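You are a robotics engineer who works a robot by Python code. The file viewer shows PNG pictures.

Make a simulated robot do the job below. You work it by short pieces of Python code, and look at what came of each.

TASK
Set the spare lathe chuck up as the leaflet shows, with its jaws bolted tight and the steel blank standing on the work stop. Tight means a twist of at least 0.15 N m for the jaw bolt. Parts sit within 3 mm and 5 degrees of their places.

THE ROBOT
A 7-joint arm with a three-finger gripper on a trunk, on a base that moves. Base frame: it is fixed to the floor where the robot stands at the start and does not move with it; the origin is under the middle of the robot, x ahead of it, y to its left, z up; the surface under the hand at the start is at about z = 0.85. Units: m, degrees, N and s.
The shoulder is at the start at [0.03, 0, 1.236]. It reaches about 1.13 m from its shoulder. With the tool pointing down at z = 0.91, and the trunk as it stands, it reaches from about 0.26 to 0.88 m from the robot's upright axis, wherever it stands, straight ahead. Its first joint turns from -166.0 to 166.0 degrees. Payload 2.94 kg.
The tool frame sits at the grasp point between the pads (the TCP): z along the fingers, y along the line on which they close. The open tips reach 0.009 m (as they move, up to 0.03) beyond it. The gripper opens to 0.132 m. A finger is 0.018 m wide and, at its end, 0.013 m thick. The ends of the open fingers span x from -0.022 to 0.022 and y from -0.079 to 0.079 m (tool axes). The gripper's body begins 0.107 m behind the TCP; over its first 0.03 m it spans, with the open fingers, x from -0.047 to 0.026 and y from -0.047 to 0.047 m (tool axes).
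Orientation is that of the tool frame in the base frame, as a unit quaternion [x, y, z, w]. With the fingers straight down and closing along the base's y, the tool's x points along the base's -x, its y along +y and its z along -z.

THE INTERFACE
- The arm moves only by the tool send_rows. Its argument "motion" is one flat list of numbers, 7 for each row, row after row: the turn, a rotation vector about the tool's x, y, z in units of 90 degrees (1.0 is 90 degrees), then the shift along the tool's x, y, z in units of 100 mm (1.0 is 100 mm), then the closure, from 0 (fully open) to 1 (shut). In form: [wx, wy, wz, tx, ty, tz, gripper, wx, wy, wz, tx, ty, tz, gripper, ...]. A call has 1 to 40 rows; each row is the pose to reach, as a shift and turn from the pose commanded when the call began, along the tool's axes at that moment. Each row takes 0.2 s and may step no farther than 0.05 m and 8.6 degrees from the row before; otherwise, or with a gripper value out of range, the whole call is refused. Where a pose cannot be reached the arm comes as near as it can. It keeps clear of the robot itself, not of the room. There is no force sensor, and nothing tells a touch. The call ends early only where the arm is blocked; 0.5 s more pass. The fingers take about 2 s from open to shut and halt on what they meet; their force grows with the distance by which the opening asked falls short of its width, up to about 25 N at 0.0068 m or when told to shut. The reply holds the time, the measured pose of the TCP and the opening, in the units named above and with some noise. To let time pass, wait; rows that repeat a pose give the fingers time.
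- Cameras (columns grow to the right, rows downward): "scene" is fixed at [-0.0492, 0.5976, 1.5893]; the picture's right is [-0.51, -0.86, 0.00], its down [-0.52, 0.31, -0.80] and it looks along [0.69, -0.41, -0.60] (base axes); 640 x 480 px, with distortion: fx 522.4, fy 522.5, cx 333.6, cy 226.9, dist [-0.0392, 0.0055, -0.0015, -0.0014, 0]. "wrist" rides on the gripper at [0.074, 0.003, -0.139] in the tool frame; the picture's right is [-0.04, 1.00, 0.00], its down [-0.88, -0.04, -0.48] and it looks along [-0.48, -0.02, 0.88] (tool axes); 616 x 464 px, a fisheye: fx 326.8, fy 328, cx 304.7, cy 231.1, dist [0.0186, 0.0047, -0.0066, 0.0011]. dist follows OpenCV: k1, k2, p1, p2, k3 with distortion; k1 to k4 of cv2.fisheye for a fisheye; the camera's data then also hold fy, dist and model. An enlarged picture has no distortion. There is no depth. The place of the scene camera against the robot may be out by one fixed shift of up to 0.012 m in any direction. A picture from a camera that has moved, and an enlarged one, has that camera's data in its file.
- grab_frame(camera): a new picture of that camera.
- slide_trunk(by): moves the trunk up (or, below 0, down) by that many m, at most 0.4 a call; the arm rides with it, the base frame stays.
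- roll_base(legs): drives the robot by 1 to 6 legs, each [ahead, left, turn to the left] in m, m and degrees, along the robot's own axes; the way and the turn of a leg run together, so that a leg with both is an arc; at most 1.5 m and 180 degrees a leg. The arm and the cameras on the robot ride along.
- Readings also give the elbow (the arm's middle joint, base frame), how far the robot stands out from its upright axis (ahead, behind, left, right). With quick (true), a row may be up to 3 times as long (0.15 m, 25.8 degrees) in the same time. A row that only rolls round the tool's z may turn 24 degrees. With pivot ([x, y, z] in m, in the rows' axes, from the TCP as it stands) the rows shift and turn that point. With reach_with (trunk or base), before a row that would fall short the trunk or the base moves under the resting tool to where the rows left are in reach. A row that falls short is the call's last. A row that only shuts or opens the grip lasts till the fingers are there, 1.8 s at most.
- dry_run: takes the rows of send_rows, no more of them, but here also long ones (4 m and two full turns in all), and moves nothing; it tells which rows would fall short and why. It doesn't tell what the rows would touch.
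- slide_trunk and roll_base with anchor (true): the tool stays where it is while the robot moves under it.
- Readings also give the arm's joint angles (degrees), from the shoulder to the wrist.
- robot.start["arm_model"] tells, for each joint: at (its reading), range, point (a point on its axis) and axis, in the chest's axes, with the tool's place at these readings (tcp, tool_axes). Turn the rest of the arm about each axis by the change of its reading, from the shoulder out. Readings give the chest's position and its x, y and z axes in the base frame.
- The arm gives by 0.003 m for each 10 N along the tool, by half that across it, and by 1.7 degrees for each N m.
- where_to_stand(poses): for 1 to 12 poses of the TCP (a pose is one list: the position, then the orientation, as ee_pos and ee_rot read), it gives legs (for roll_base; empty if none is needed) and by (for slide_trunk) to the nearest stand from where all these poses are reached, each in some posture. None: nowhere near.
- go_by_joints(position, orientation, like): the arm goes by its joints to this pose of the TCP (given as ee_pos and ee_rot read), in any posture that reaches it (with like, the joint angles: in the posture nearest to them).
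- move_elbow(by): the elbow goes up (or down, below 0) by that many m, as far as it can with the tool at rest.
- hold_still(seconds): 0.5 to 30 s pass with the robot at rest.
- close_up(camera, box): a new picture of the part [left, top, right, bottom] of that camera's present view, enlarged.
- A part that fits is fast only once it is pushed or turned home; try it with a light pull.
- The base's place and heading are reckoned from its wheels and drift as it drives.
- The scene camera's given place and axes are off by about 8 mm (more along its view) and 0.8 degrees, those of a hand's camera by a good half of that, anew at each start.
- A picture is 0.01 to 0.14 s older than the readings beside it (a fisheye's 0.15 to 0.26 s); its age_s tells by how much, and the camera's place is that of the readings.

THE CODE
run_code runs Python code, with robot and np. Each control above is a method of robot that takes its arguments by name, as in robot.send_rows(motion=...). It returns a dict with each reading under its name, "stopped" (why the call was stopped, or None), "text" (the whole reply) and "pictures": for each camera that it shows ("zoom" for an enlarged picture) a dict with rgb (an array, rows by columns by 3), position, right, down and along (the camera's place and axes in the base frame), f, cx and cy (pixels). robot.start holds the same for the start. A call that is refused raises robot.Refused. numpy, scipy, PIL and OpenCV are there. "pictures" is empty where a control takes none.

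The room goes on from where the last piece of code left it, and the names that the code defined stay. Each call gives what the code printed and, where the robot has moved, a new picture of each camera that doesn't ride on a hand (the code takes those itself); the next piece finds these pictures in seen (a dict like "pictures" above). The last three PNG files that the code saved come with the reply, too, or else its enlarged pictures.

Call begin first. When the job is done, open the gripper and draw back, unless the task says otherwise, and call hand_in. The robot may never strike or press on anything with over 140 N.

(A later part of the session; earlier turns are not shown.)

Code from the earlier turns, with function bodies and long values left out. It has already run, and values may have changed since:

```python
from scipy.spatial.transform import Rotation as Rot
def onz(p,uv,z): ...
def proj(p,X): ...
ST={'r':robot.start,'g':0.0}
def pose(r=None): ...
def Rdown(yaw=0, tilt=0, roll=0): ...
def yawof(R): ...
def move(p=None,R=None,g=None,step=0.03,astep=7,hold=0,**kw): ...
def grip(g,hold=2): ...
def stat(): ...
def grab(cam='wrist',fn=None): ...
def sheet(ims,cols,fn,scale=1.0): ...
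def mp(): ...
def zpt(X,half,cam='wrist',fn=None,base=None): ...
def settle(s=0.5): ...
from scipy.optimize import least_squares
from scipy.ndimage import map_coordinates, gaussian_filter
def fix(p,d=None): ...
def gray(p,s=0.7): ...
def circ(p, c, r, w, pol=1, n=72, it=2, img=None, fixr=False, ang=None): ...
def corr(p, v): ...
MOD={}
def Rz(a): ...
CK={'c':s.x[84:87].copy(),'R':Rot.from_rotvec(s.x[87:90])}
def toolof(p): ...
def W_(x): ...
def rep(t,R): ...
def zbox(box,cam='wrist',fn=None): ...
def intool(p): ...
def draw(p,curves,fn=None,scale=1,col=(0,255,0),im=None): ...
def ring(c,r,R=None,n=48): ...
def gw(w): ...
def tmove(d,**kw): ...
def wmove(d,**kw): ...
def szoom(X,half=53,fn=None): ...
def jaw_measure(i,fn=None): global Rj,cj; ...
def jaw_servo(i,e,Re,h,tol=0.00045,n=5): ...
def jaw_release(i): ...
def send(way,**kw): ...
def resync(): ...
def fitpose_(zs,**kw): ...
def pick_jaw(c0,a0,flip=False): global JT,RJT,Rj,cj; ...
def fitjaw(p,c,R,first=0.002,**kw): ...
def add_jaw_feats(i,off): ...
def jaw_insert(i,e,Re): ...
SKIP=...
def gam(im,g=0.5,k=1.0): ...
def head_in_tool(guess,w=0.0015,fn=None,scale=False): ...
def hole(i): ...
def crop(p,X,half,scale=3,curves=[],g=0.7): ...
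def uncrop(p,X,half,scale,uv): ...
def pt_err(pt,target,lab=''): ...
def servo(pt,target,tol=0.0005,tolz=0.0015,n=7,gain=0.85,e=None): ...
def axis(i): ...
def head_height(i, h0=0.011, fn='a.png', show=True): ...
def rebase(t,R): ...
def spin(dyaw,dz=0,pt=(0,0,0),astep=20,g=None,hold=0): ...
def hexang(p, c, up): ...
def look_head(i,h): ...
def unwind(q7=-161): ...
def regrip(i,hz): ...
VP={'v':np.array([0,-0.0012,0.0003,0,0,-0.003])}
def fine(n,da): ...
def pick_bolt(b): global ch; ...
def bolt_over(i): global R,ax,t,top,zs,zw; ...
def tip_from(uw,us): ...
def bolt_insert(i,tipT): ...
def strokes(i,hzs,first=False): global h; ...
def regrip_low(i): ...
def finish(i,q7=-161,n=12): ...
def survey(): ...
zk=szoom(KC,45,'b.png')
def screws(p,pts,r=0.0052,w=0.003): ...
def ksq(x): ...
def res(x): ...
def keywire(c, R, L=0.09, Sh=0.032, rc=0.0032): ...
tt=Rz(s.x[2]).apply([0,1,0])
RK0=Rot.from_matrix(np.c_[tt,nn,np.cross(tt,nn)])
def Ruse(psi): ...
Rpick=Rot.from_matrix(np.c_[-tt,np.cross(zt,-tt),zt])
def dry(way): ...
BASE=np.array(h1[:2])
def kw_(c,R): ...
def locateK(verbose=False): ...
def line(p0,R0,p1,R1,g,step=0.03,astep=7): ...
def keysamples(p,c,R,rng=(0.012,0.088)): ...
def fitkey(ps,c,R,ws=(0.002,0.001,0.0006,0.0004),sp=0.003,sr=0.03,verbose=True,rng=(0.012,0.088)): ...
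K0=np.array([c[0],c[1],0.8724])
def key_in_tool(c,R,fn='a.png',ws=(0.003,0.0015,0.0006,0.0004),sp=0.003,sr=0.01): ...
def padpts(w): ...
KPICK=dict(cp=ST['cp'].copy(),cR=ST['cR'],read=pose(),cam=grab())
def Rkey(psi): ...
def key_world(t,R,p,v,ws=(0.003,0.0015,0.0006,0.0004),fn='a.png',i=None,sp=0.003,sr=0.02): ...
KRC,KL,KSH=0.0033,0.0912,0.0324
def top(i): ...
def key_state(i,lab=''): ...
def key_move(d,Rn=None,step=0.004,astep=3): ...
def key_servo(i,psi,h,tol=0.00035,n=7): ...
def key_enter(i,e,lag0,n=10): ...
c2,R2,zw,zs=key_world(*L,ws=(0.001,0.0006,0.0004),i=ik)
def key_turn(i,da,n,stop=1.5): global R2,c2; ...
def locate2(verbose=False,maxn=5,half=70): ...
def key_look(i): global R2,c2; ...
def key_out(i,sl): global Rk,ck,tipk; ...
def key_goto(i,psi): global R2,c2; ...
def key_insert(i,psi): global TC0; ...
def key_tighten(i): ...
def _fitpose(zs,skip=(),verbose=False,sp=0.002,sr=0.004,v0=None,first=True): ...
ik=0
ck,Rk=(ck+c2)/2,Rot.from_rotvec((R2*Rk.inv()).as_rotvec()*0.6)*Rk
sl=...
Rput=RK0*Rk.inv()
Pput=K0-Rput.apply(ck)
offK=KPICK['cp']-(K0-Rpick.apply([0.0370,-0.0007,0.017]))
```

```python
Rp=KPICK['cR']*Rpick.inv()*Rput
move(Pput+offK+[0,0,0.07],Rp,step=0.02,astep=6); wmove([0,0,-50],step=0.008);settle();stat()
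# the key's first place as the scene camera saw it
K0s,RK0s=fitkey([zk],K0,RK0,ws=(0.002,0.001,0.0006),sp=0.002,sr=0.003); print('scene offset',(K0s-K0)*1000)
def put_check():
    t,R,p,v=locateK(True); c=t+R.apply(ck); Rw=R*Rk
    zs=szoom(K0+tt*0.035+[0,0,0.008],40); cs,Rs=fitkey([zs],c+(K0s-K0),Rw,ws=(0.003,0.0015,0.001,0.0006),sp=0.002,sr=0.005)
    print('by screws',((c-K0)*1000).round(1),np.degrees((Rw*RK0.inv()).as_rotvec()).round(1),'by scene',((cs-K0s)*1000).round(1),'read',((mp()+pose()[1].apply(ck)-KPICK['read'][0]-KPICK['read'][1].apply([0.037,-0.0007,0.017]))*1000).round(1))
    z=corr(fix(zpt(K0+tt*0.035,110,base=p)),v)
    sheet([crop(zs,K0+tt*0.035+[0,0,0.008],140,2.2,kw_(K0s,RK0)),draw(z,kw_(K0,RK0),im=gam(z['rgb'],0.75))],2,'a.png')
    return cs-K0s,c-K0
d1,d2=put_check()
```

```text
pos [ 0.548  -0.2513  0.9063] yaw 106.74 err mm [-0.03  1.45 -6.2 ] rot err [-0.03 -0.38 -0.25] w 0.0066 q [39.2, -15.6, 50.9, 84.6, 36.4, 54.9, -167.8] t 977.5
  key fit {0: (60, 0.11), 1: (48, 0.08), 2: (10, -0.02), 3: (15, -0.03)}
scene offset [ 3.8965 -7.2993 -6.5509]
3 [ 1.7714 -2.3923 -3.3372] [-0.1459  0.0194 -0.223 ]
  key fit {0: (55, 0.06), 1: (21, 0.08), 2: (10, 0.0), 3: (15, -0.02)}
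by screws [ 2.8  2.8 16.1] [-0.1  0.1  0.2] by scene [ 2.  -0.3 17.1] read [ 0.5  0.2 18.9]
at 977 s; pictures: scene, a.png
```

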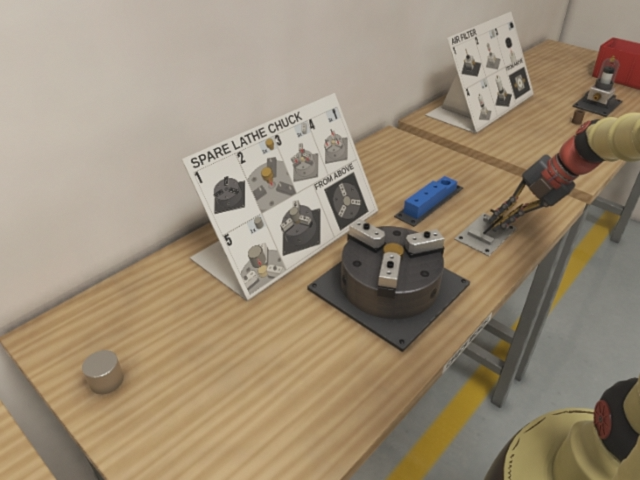

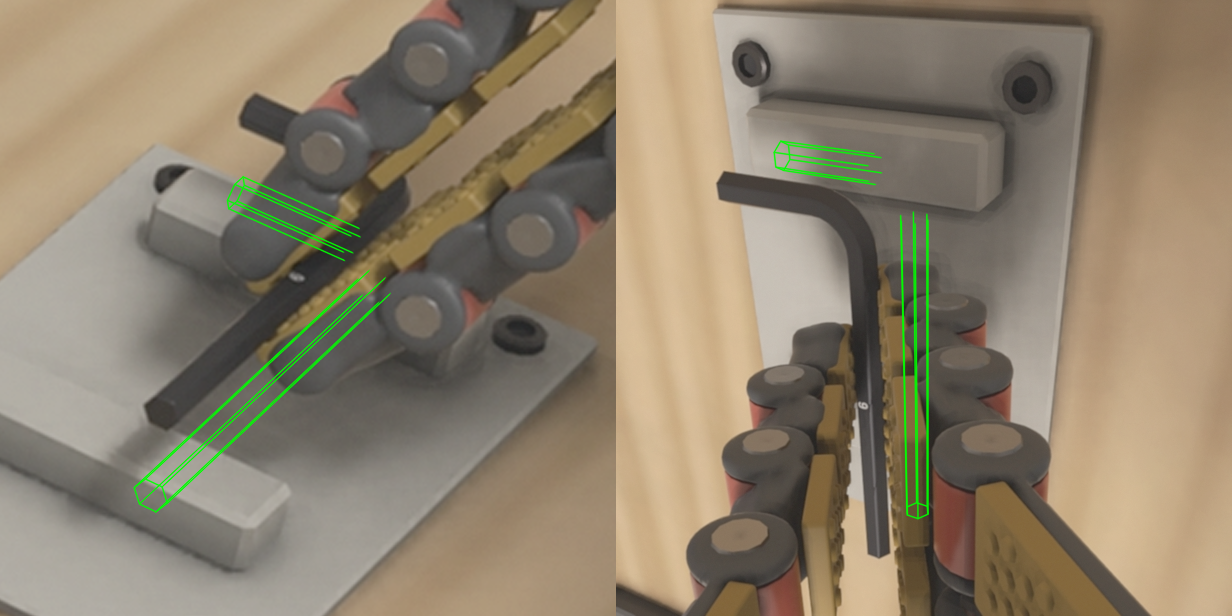

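```python
wmove([-1.5,-0.8,-14],step=0.003);settle();stat(); d1,d2=put_check()
wmove([0,0,-3.5],step=0.0015);settle();stat(); d1,d2=put_check()
```

```text
pos [ 0.5456 -0.2513  0.892 ] yaw 106.74 err mm [-0.93  2.25 -6.5 ] rot err [-0.03 -0.38 -0.25] w 0.0066 q [39.5, -15.5, 52.0, 85.0, 37.1, 53.7, -169.2] t 979.3
2 [ 1.8092 -4.5684 -3.1455] [-0.1268 -0.012  -0.2346]
  key fit {0: (50, 0.08), 1: (18, 0.1), 2: (10, -0.03), 3: (15, -0.03)}
by screws [0.5 1.3 1.3] [-0.1  0.   0.1] by scene [-1.8  0.4  4.2] read [-1.9  0.2  4.6]
pos [ 0.5454 -0.252   0.8878] yaw 106.74 err mm [-1.13  1.55 -7.2 ] rot err [-0.03 -0.38 -0.25] w 0.0066 q [39.5, -15.3, 52.2, 85.0, 37.3, 53.4, -169.5] t 980.8
2 [ 1.7721 -2.2609 -3.0219] [-0.1157  0.0019 -0.2647]
  key fit {0: (45, 0.06), 1: (22, 0.06), 2: (9, -0.06), 3: (15, -0.03)}
by screws [ 1.   1.4 -1.6] [-0.   0.1 -0. ] by scene [-1.4  0.6  1.2] read [-2.1 -0.5  0.4]
at 981 s; pictures: scene, a.png
```

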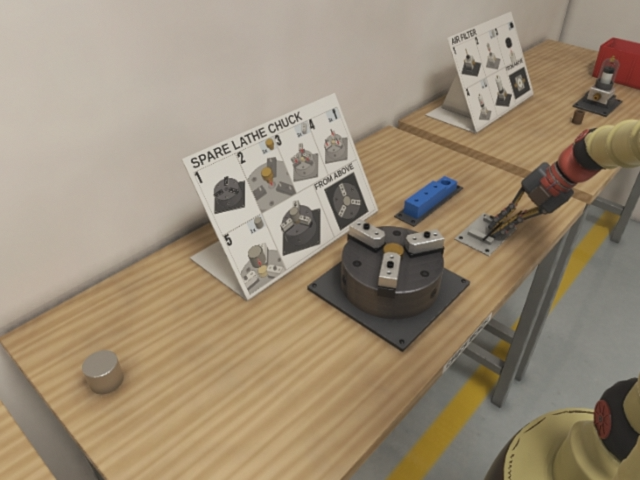

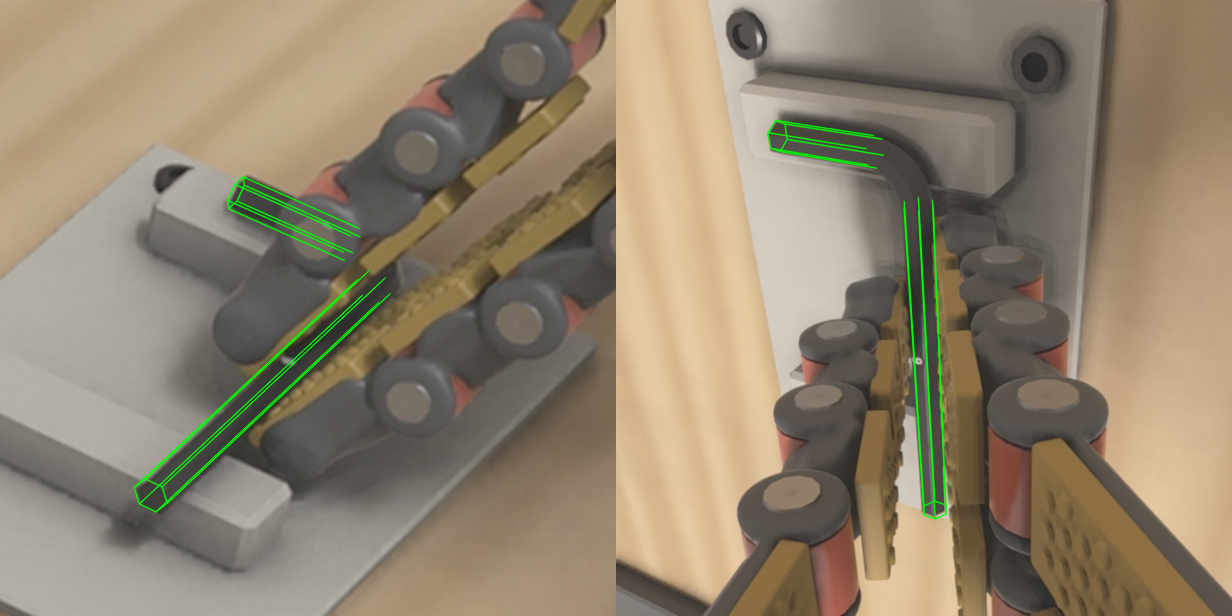

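```python
stat()
z=szoom(K0+tt*0.035,45,'b.png')
r=grip(gw(0.0115),hold=5); settle(0.6); stat()
z2=szoom(K0+tt*0.035,45,'c.png')
p=grab('wrist','a.png')
```

```text
pos [ 0.5454 -0.252   0.8878] yaw 106.74 err mm [-1.13  1.55 -7.2 ] rot err [-0.03 -0.38 -0.25] w 0.0066 q [39.5, -15.3, 52.2, 85.0, 37.3, 53.4, -169.5] t 980.8
pos [ 0.5454 -0.2522  0.8875] yaw 106.74 err mm [-1.13  1.35 -7.5 ] rot err [-0.03 -0.38 -0.25] w 0.0109 q [39.5, -15.2, 52.2, 84.9, 37.2, 53.4, -169.4] t 983.1
at 983 s; pictures: scene, b.png, c.png, a.png
```

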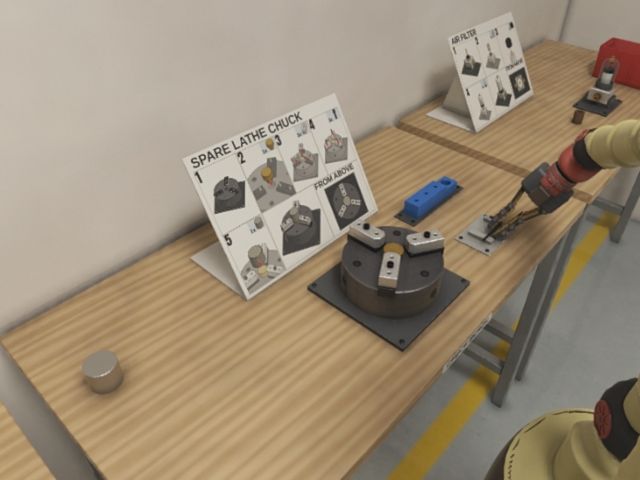

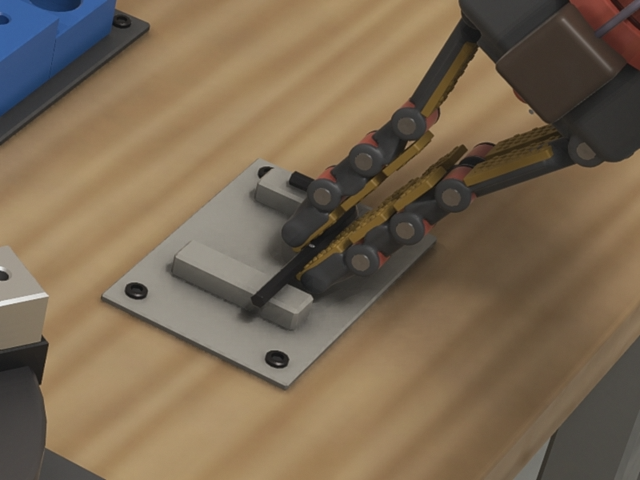

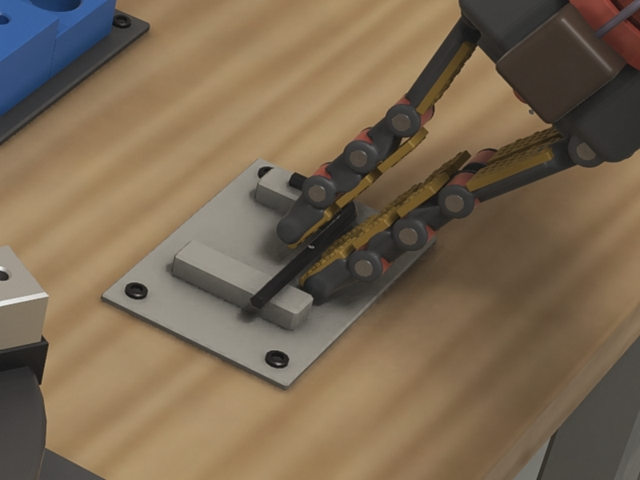

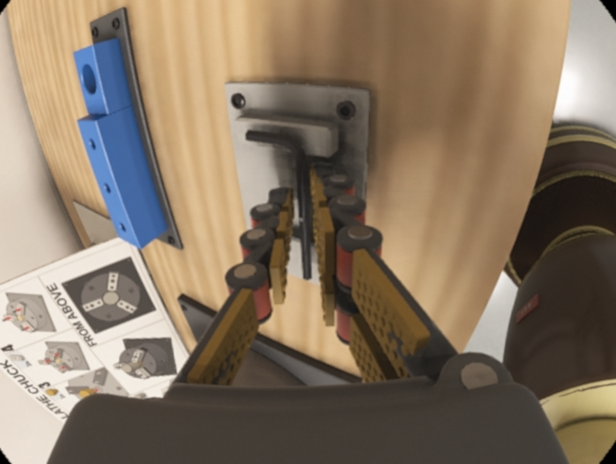

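```python
tmove([0,0,-15],step=0.003); settle(); z=szoom(K0+tt*0.035,45,'b.png')
tmove([0,0,-25],step=0.005); settle(); stat()
z2=szoom(K0+tt*0.035,45,'c.png')
p=grab('wrist','a.png')
```

```text
pos [ 0.5296 -0.2622  0.9222] yaw 106.72 err mm [ 0.56  2.   -7.16] rot err [-0.1  -0.47 -0.22] w 0.0109 q [41.7, -17.0, 50.0, 85.1, 35.6, 57.7, -168.5] t 987.0
at 987 s; pictures: scene, b.png, c.png, a.png
```

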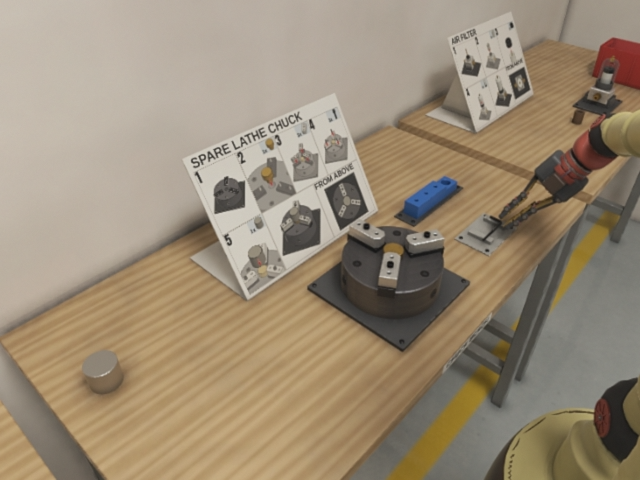

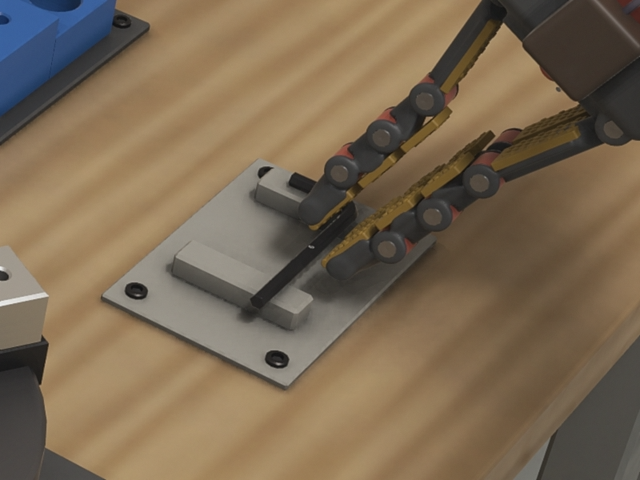

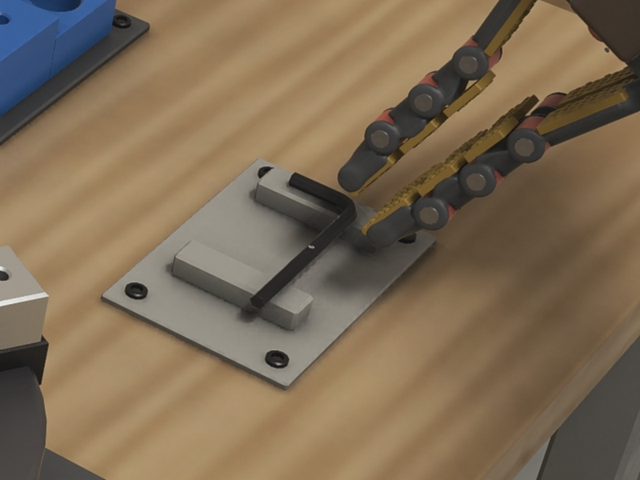

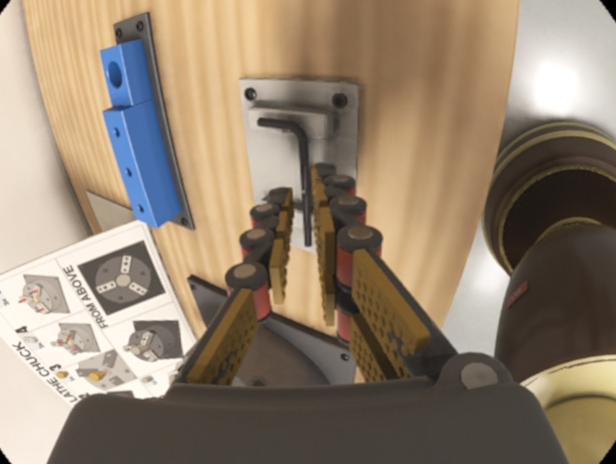

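```python
wmove([0,0,60],step=0.02)
move([0.53,-0.24,1.06],Rdown(100),step=0.025,astep=5); stat()
move([0.52,-0.20,1.08],Rdown(16),step=0.025,astep=8); settle(); stat()
z0=mp().copy()
r=robot.slide_trunk(by=0.2); ST['r']=r; print(r['text'])
print(mp()-z0)
```

```text
pos [ 0.53   -0.2392  1.0523] yaw 100.23 err mm [ 0.   0.8 -7.7] rot err [-0.    0.   -0.23] w 0.0109 q [25.3, -7.6, 33.7, 71.9, 0.1, 81.9, -125.2] t 990.1
pos [ 0.5206 -0.2007  1.0717] yaw 16.80 err mm [ 0.6 -0.7 -8.3] rot err [ 0.02 -0.11 -0.8 ] w 0.0109 q [21.6, -10.4, 32.0, 74.6, 0.1, 83.5, -38.0] t 993.6
clock: 997.4
ee_pos: [0.5201, -0.2001, 1.2726]
ee_rot: [-0.146, 0.989, 0.0, 0.001]
grip_width: 0.0109
joint angles: [21.6, -10.2, 31.3, 74.9, 0.1, 83.7, -38.0]
elbow: [0.1282, -0.049, 1.5427]
trunk travel left (down, up): [-0.198, 0.342]
robot x, y, heading: [0.0247, -0.0239, 0.5]
stands out: [0.546, 0.282, 0.283, 0.27]
chest position: [0.0271, -0.0206, 1.1314]
chest axes: [[1.0, 0.0067, -0.0032], [-0.0067, 1.0, 0.0001], [0.0032, 0.0, 1.0]]
[-0.0005  0.0006  0.2009]
at 997 s; pictures: scene
```

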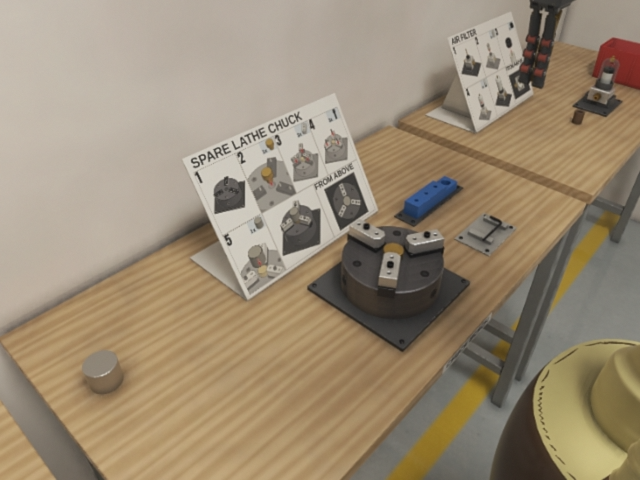

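```python
ST['cp']=mp().copy()
zb=szoom(np.array([0.607,0.613,0.88]),40,'a.png')
zl=zbox([210,185,330,300],'scene','b.png')
zc=szoom(CK['c']+[0,0,0.02],55,'c.png')
```

```text
at 997 s; pictures: a.png, b.png, c.png
```

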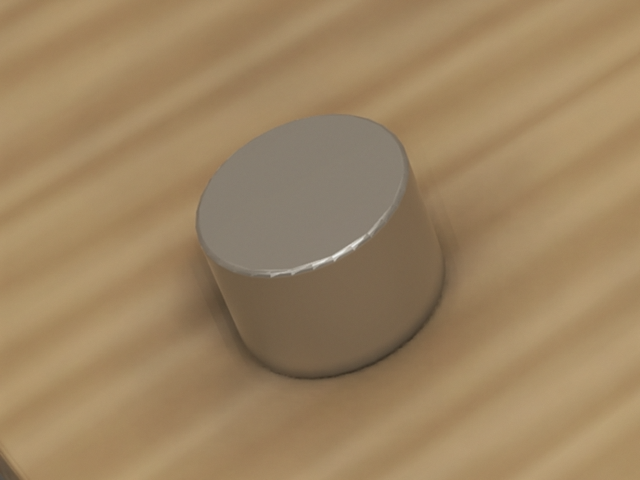

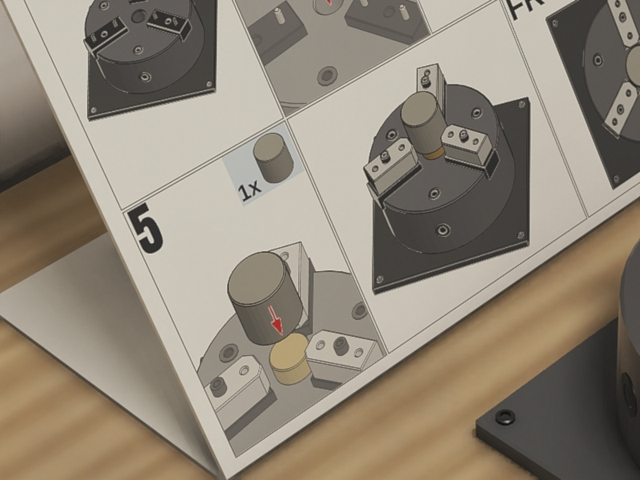

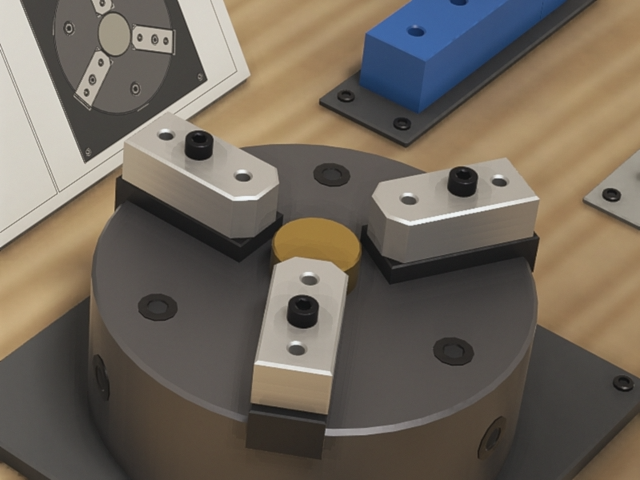

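```python
top=np.array([[196,222],[205,186],[240,149],[290,122],[335,114],[375,120],[402,145],[410,172],[400,207],[370,238],[325,265],[270,277],[230,270],[204,248]],float)
bot=np.array([[243,346],[262,365],[290,376],[320,378],[360,369],[400,347],[430,317],[444,285]],float)
def cfit(P):
    s=least_squares(lambda x:np.hypot(P[:,0]-x[0],P[:,1]-x[1])-x[2],[*P[:,:2].mean(0),0.027]); return s.x,np.abs(s.fun).max()
print('bottom',cfit(onz(zb,bot,0.854)))
for z in (0.895,0.9,0.904,0.908,0.912): print(z,cfit(onz(zb,top,z)))
print(CK)
print(robot.where_to_stand(poses=[[0.607,0.613,0.905,*Rdown(30).as_quat()],[0.54,0.064,1.0,*Rdown(16).as_quat()]]))
```

```text
bottom (array([0.608 , 0.6139, 0.0283]), np.float64(0.00023269108055483725))
0.895 (array([0.6123, 0.6138, 0.0282]), np.float64(0.0005808834764574229))
0.9 (array([0.6077, 0.6136, 0.028 ]), np.float64(0.0005767868896700799))
0.904 (array([0.6039, 0.6135, 0.0278]), np.float64(0.0005735096202645999))
0.908 (array([0.6002, 0.6133, 0.0277]), np.float64(0.0005702323507907232))
0.912 (array([0.5965, 0.6132, 0.0275]), np.float64(0.0005669550813344366))
{'c': array([0.5403, 0.0638, 0.9391]), 'R': Rotation.from_matrix(array([[ 0.9611, -0.2761, -0.0001],
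                            [ 0.2761,  0.9611, -0.0003],
                            [ 0.0002,  0.0003,  1.    ]]))}
{'stopped': None, 'text': 'legs: [[0.075, 0.15, 0.0]]\nby: 0.0', 'legs': [[0.075, 0.15, 0.0]], 'by': 0.0, 'pictures': {}}
at 997 s; pictures: scene
```

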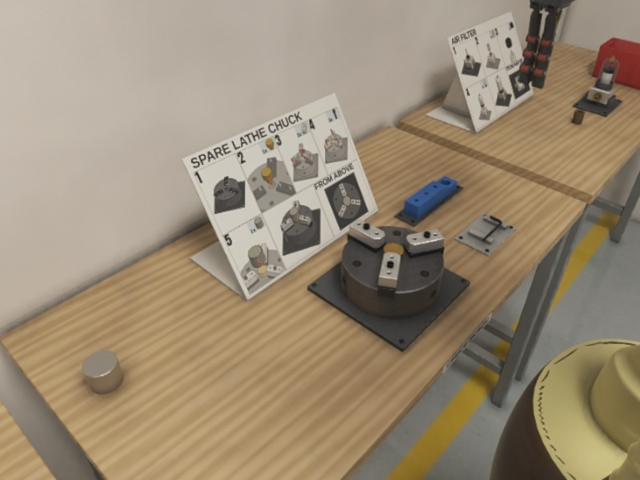

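```python
try: print(BASE)
except Exception as e: print(e)
r=robot.roll_base(legs=[[-0.014,0.161,0]]); ST['r']=r; print(r['text'])
ST['cp']=mp().copy(); ST['cR']=Rdown(yawof(pose()[1])); stat()
print(SKIP, MOD.keys())
```

```text
[ 0.0247 -0.0242]
clock: 999.3
ee_pos: [0.5058, -0.0403, 1.273]
ee_rot: [-0.148, 0.989, -0.001, 0.001]
grip_width: 0.0109
joint angles: [21.7, -10.2, 31.3, 74.9, 0.1, 83.7, -38.0]
elbow: [0.1137, 0.1066, 1.5436]
trunk travel left (down, up): [-0.195, 0.345]
robot x, y, heading: [0.0058, 0.1338, 0.9]
stands out: [0.545, 0.272, 0.284, 0.27]
chest position: [0.0115, 0.1363, 1.1306]
chest axes: [[0.9999, 0.0128, -0.003], [-0.0128, 0.9999, -0.0005], [0.003, 0.0005, 1.0]]
pos [ 0.5058 -0.0403  1.273 ] yaw 17.02 err mm [0. 0. 0.] rot err [ 0.13 -0.1  -0.  ] w 0.0109 q [21.7, -10.2, 31.3, 74.9, 0.1, 83.7, -38.0] t 999.3
['bore', 'pi2', 'po2', 'h2', 'pi0', 'po0', 'h0', 'pi1', 'po1', 'h1'] dict_keys(['s0', 'h0', 'pi0', 'po0', 's1', 'h1', 'pi1', 'po1', 's2', 'h2', 'pi2', 'po2', 'bore', 'ji2', 'jo2', 'ji0', 'jo0', 'sp0', 'sp1', 'sp2', 'sp3', 'ji1', 'jo1'])
at 999 s; pictures: scene
```

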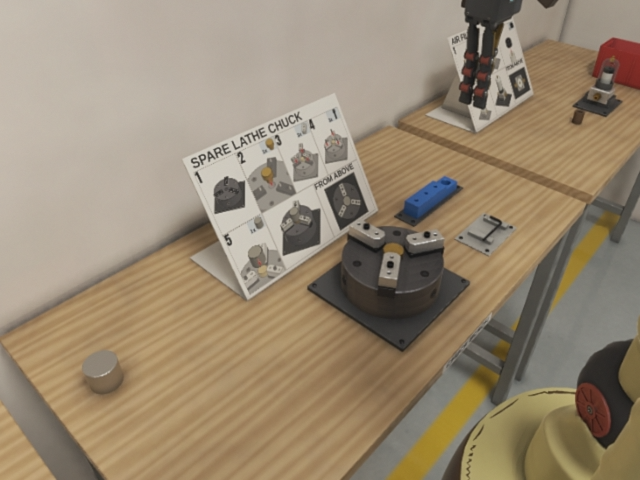

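```python
BASE=np.array(ST['r']['robot x, y, heading'][:2])
c=CK['c']
move(c+[0,0,0.22],Rdown(16),g=gw(0.075),step=0.025)
move(c+[0,0,0.11],step=0.02); settle(); stat()
t,R,p,v=locate2(True); rep(t,R); print(v[:3]*1000,np.degrees(v[3:]))
cur=[ring(W_(MOD[n][0]),MOD[n][1]) for n in MOD if n not in SKIP]+[ring(c+[0,0,0.034],0.028)]
draw(p,cur,'a.png',scale=2)
z=corr(fix(zpt(c+[0,0,0.03],70,base=p)),v); draw(z,cur,'b.png',im=gam(z['rgb'],0.8))
```

```text
pos [0.543  0.0631 1.0469] yaw 16.10 err mm [ 2.7  -0.71 -2.23] rot err [-0.11 -0.02 -0.1 ] w 0.0754 q [9.1, -7.9, 44.6, 86.1, 0.2, 56.9, -24.4] t 1003.9
['s0', 'ji2', 'ji1', 's1', 'ji0', 'jo0', 'ji1', 'sp0', 'jo1', 'jo2', 'sp2'] rms 1.71 [-1.5287 -3.8285  0.0442] [ 0.0029  0.067  -0.4239]
true [0.5422 0.0577 1.0484] true-cmd [ 1.87 -6.07 -0.75] rot [ 0.01  0.13 -0.54] read-cmd [ 2.7 -0.7 -2.2]
[-1.5287 -3.8285  0.0442] [ 0.0029  0.067  -0.4239]
at 1004 s; pictures: scene, a.png, b.png
```

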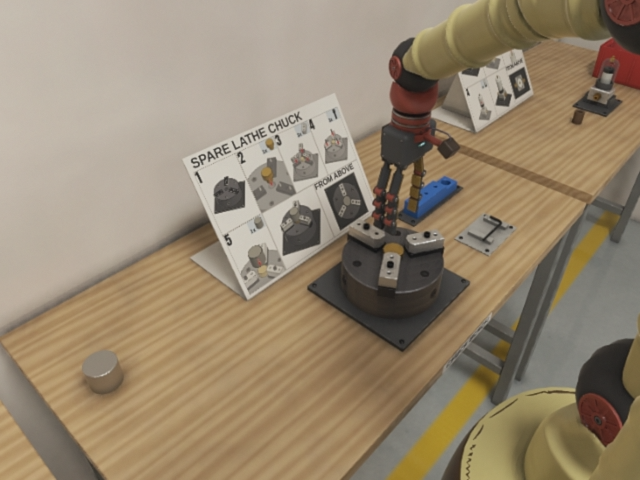

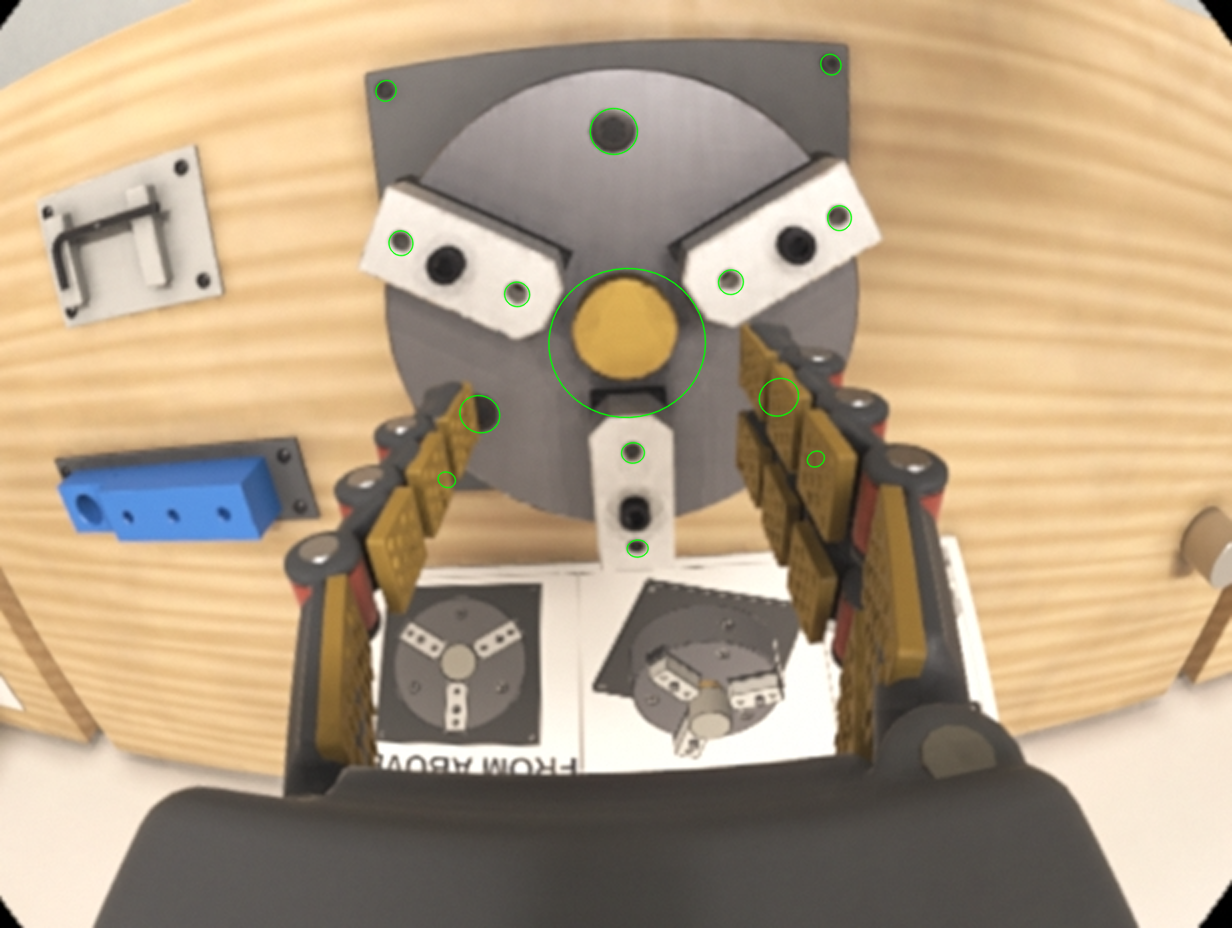

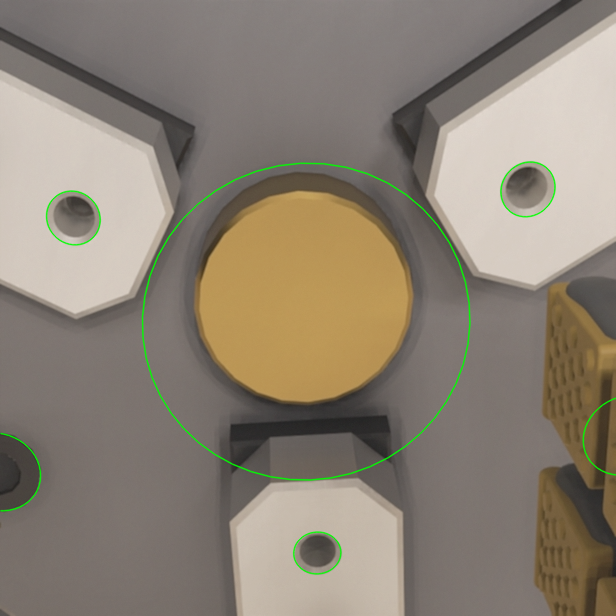

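```python
def prof(z,az,h,rs,lat=np.linspace(-0.004,0.004,9)):
    a=np.radians(az); d=np.array([np.cos(a),np.sin(a),0]); n=np.array([-d[1],d[0],0])
    X=c+[0,0,h]+rs[:,None,None]*d+lat[None,:,None]*n; u=proj(z,X.reshape(-1,3))
    return map_coordinates(gray(z),[u[:,1],u[:,0]],order=3).reshape(len(rs),-1).mean(1)
rs=np.arange(0.026,0.032,0.0001)
from scipy.signal import find_peaks
zz=[corr(fix(zpt(c+[0.028*np.cos(np.radians(a)),0.028*np.sin(np.radians(a)),0.033],52,base=p)),v) for a in (16,136,256)]
for a,z in zip((16,136,256),zz):
    for h in (0.033,0.034):
        g=np.gradient(prof(z,a,h,rs)); k,_=find_peaks(np.abs(g),height=np.abs(g).max()*0.25); print(a,h,[(round(rs[i]*1000,1),round(g[i],1)) for i in k])
zs=szoom(c+[0,0,0.03],40)
for a in (16,136,256):
    for h in (0.033,0.034):
        g=np.gradient(prof(zs,a,h,rs)); k,_=find_peaks(np.abs(g),height=np.abs(g).max()*0.25); print('scene',a,h,[(round(rs[i]*1000,1),round(g[i],1)) for i in k])
print(circ(zz[0],c+[0,0,0.018],0.019,0.002,pol=0,it=3))
sheet([crop(z,c+[0.028*np.cos(np.radians(a)),0.028*np.sin(np.radians(a)),0.033],110,2,[ring(c+[0,0,0.033],0.028,n=120)]) for a,z in zip((16,136,256),zz)],3,'a.png')
```

```text
16 0.033 [(np.float64(28.6), np.float64(20.1))]
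16 0.034 [(np.float64(28.2), np.float64(19.9))]
136 0.033 [(np.float64(28.6), np.float64(21.3)), (np.float64(29.7), np.float64(14.5))]
136 0.034 [(np.float64(28.6), np.float64(22.2)), (np.float64(29.8), np.float64(14.4))]
256 0.033 [(np.float64(28.5), np.float64(22.1)), (np.float64(29.7), np.float64(10.5))]
256 0.034 [(np.float64(28.6), np.float64(22.4)), (np.float64(29.7), np.float64(10.1))]
scene 16 0.033 [(np.float64(28.5), np.float64(8.7))]
scene 16 0.034 [(np.float64(27.8), np.float64(8.9))]
scene 136 0.033 [(np.float64(28.5), np.float64(6.4))]
scene 136 0.034 [(np.float64(29.7), np.float64(6.4))]
scene 256 0.033 [(np.float64(28.5), np.float64(10.9))]
scene 256 0.034 [(np.float64(27.8), np.float64(10.9))]
(array([0.5405, 0.0638, 0.9571]), np.float64(0.018882326003016297), np.float64(0.04871312260685556), np.float64(0.6388888888888888))
at 1004 s; pictures: a.png
```

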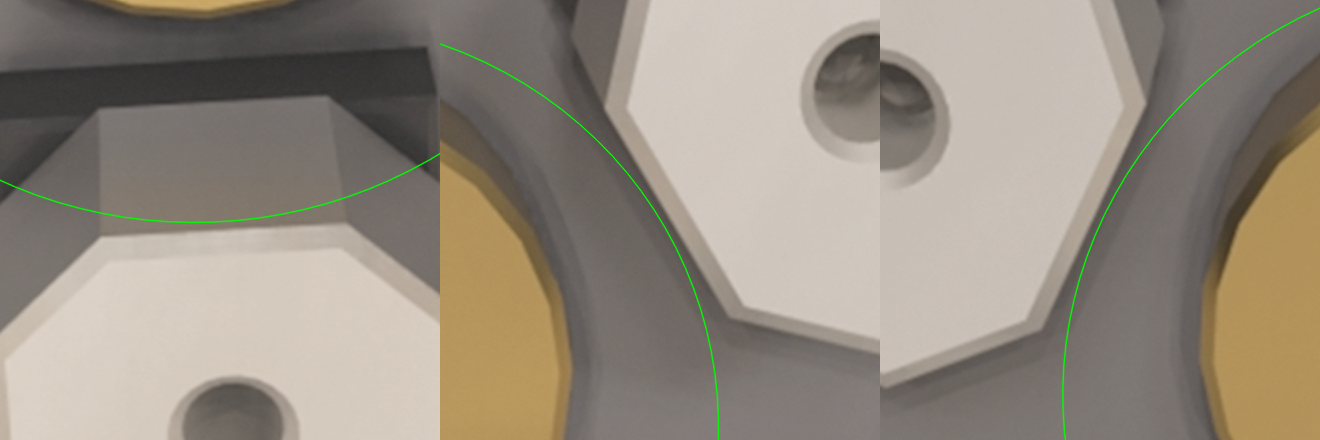

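```python
B0=np.array([0.6078,0.6137,0.8995])
move(c+[-0.02,0,0.16],step=0.02)
move([0.50,0.28,1.10],step=0.03)
move([0.53,0.48,1.08],step=0.03,g=gw(0.085))
move(B0+[0,0,0.10],step=0.025); settle(); stat()
b=grab('wrist','a.png'); p=corr(fix(b),VP['v'])
z=corr(fix(zpt(B0,70,base=p)),VP['v']); draw(z,[ring(B0,0.028),ring(B0-[0,0,0.045],0.028)],'b.png',im=gam(z['rgb'],0.9))
```

```text
pos [0.6085 0.612  0.9954] yaw 16.10 err mm [ 0.7 -1.7 -4.1] rot err [ 0.   0.  -0.1] w 0.0847 q [-39.1, 32.7, 28.6, 50.7, 0.0, 67.6, 23.8] t 1012.0
at 1012 s; pictures: scene, a.png, b.png
```

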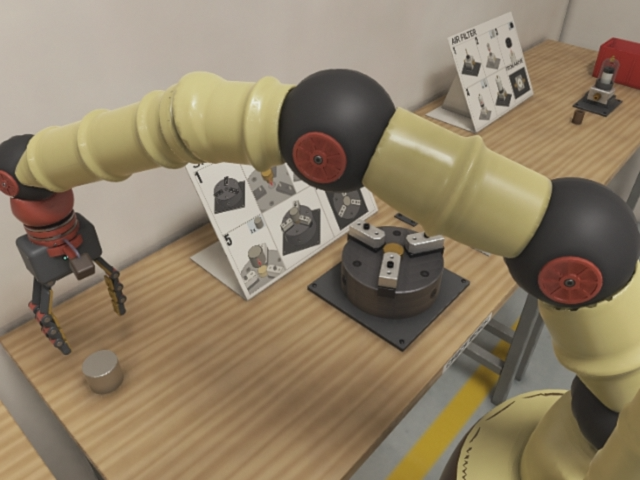

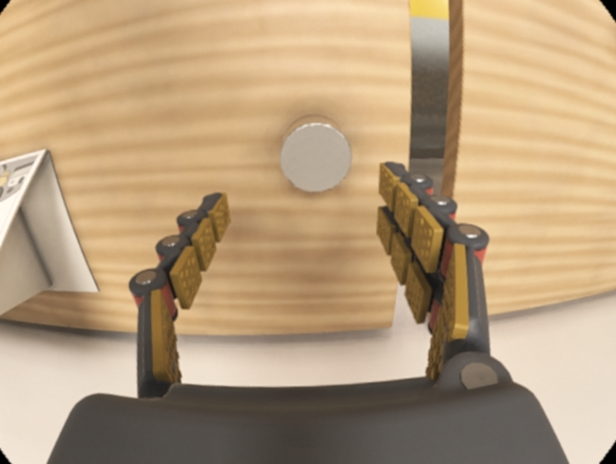

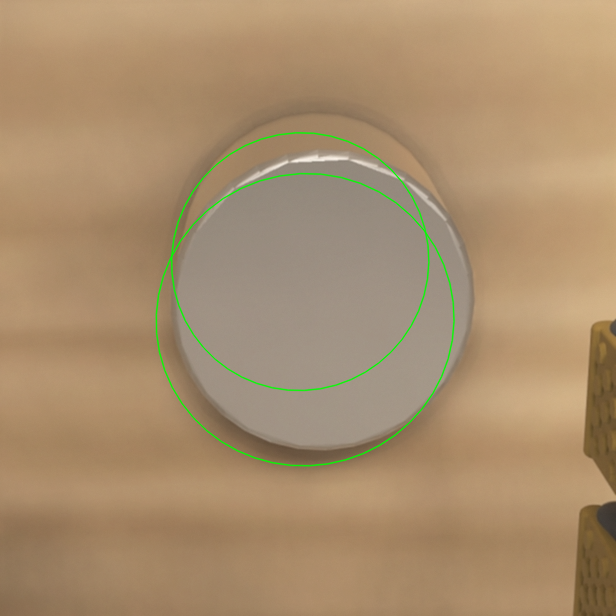

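```python
from scipy.ndimage import gaussian_filter
def chroma(z): a=z['rgb'].astype(float); return gaussian_filter((a[...,0]-a[...,2])/(a.sum(2)+1)*600,1.0)
def blank_top(guess,w=0.007,r=0.028,half=75,v=None,fn=None):
    v=VP['v'] if v is None else v
    p=corr(fix(grab()),v); z=corr(fix(zpt(guess,half,base=p)),v)
    cc,rr,e,fr=circ(z,guess,r,w,pol=1,it=5,img=chroma(z))
    t,R=toolof(z)
    if fn: draw(z,[ring(cc,rr,n=90)],fn,im=gam(z['rgb'],0.9))
    return cc,rr,e,fr,z,t,R
cc,rr,e,fr,z1,t,R=blank_top(B0-[0,0,0.001],fn='a.png'); print(cc,rr,e,fr,'tool',t); rep(t,R)
c1=cc.copy()
d=cc-(t+R.apply([0,-0.0007,0])); move(ST['cp']+[d[0],d[1],-0.055],step=0.015); settle()
cc,rr,e,fr,z2,t,R=blank_top(c1,half=100,fn='b.png'); print(cc,rr,e,fr,'tool',t); rep(t,R)
c2=cc.copy()
for h in (0.894,0.896,0.898,0.900,0.902):
    print(h,[(x[0].round(4),round(x[1]*1000,2)) for x in (circ(z,onz(z,proj(z,k),h),0.028,0.002,pol=1,it=3,img=chroma(z)) for z,k in ((z1,c1),(z2,c2)))])
```

```text
[0.6038 0.6162 0.8985] 0.028461595567878157 0.05256233144873512 0.9583333333333334 tool [0.6095 0.608  0.9984]
true [0.6095 0.608  0.9984] true-cmd [ 1.67 -5.67 -1.05] rot [-0.06  0.1  -0.41] read-cmd [ 0.7 -1.7 -4.1]
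[0.6032 0.6165 0.8985] 0.028379023527584587 0.08948837473870341 0.9027777777777778 tool [0.6024 0.6188 0.9431]
true [0.6024 0.6188 0.9431] true-cmd [ 0.44 -3.73 -1.43] rot [-0.07  0.08 -0.41] read-cmd [ 1.2 -0.6 -3.2]
0.894 [(array([0.605 , 0.6166, 0.894 ]), np.float64(28.98)), (array([0.6049, 0.6168, 0.894 ]), np.float64(29.05))]
0.896 [(array([0.6045, 0.6164, 0.896 ]), np.float64(28.75)), (array([0.6041, 0.6166, 0.896 ]), np.float64(28.75))]
0.898 [(array([0.604 , 0.6162, 0.898 ]), np.float64(28.52)), (array([0.6034, 0.6165, 0.898 ]), np.float64(28.45))]
0.9 [(array([0.6034, 0.616 , 0.9   ]), np.float64(28.29)), (array([0.6026, 0.6163, 0.9   ]), np.float64(28.16))]
0.902 [(array([0.6029, 0.6158, 0.902 ]), np.float64(28.06)), (array([0.6019, 0.6162, 0.902 ]), np.float64(27.86))]
at 1014 s; pictures: scene, a.png, b.png
```

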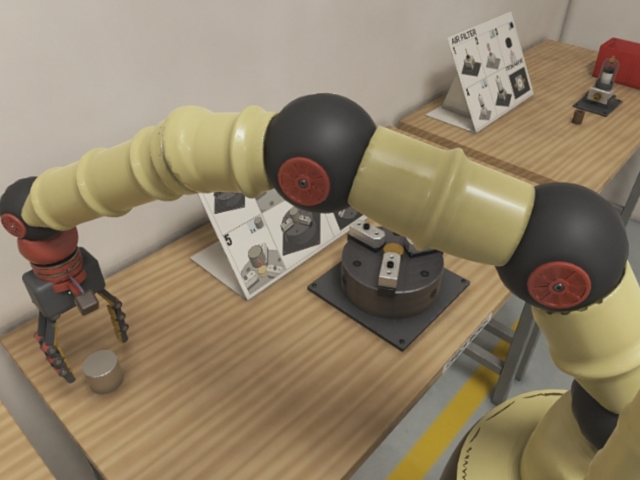

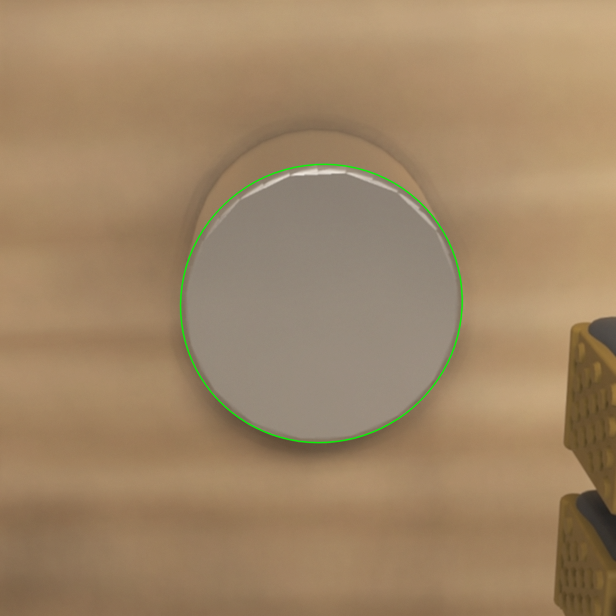

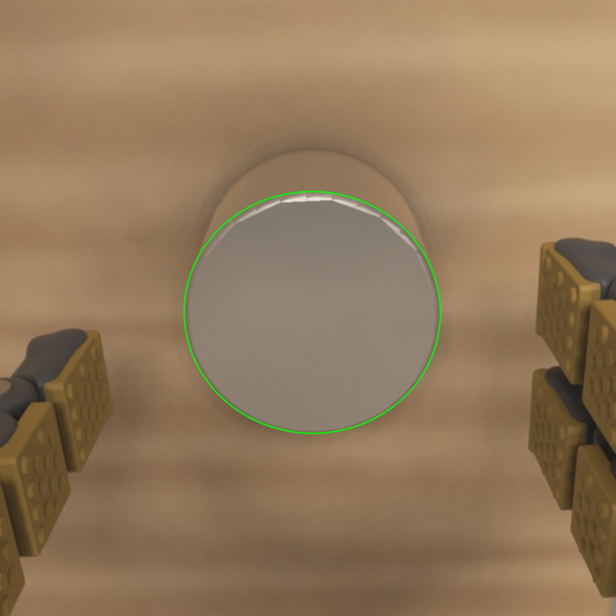

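```python
def blank_tool(r=0.028,guess=None,half=120,fn=None,w=0.003):
    # rim centre in the tool frame, depth from the known radius
    b=grab(); q=intool(b); g=np.array(guess,float)
    z=intool(zpt(g,half,base=q)); im=chroma(z)
    for i in range(2):
        cc,rr,e,fr=circ(z,g,r,w,pol=1,it=4,img=im); g=z['position']+(cc-z['position'])*r/rr; w=0.0012
    if fn: draw(z,[ring(g,r,n=90)],fn,im=gam(z['rgb'],0.9))
    return g,e,fr,z
g=R.inv().apply(c2-t); g,e,fr,z=blank_tool(guess=g); print(g*1000,e,fr)
for dz in (0.022,0.004):
    d=g-[0,-0.0007,dz]; move(ST['cp']+ST['cR'].apply(d),g=gw(0.072),step=0.006); settle()
    g,e,fr,z=blank_tool(guess=[0,-0.0007,dz],fn='a.png'); print(g*1000,e,fr)
stat(); zs=szoom(B0,45,'b.png')
```

```text
[ 0.6706 -2.3867 42.5285] 0.0646502632854613 0.9027777777777778
[ 0.7042 -1.1163 22.1567] 0.12092922196854161 0.7777777777777778
[-1.0098  0.2746  3.8203] 0.0829034210770061 0.8194444444444444
pos [0.602  0.6203 0.9026] yaw 15.98 err mm [ 0.76  0.17 -3.21] rot err [0.11 0.02 0.02] w 0.0722 q [-39.9, 36.8, 31.9, 51.4, 0.0, 59.6, 24.6] t 1017.7
at 1018 s; pictures: scene, a.png, b.png
```

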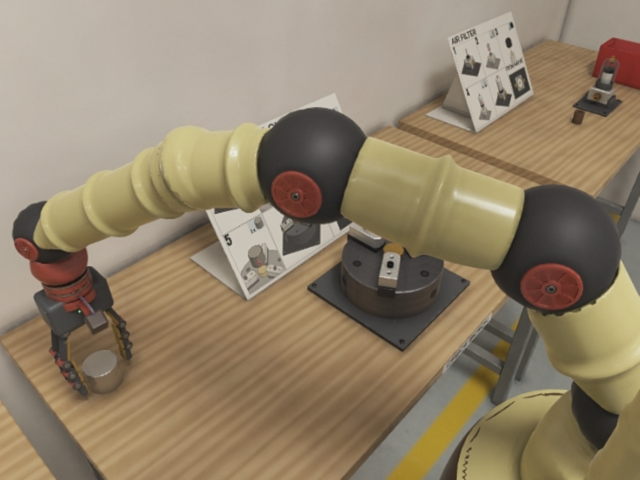

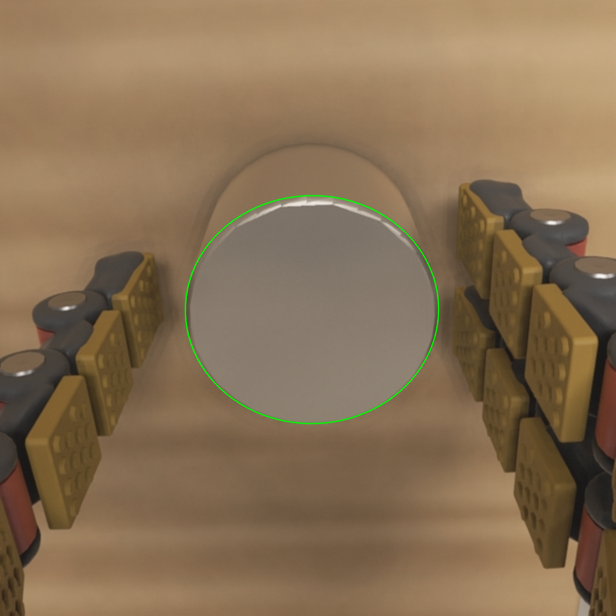

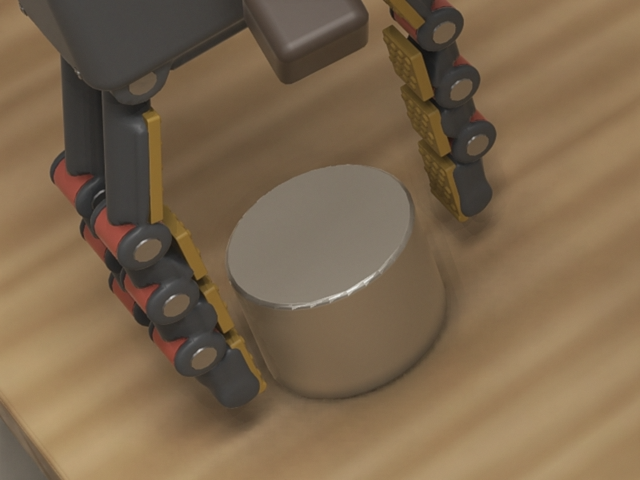

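```python
tmove([-0.7,0.7,0.5],step=0.002); settle()
g,e,fr,z=blank_tool(guess=[0,-0.0007,0.0033]); print(g*1000,e,fr)
for w in (0.064,0.060):
    grip(gw(w),hold=2)
settle(); print(ST['r']['grip_width']); g,e,fr,z=blank_tool(guess=g,fn='c.png'); print(g*1000,e,fr)
grip(gw(0.054),hold=3); print(ST['r']['grip_width'])
grip(gw(0.046),hold=3); print(ST['r']['grip_width'])
grip(1.0,hold=3); settle(); stat()
g,e,fr,z=blank_tool(guess=g,fn='a.png'); print(g*1000,e,fr)
zs=szoom(B0,45,'b.png')
```

```text
[-0.3324  0.0776  4.5845] 0.0724889748852302 0.8055555555555556
0.0599
[-0.297  -0.4092  3.5501] 0.064807142452743 0.9166666666666666
0.054
0.054
pos [0.6023 0.6211 0.9022] yaw 16.10 err mm [ 0.58  0.11 -3.11] rot err [ 0.   0.  -0.1] w 0.054 q [-39.9, 36.9, 31.8, 51.3, 0.1, 59.5, 24.6] t 1027.6
[-0.2887 -0.972   3.1132] 0.07090522925287246 0.8472222222222222
at 1028 s; pictures: scene, c.png, a.png, b.png
```

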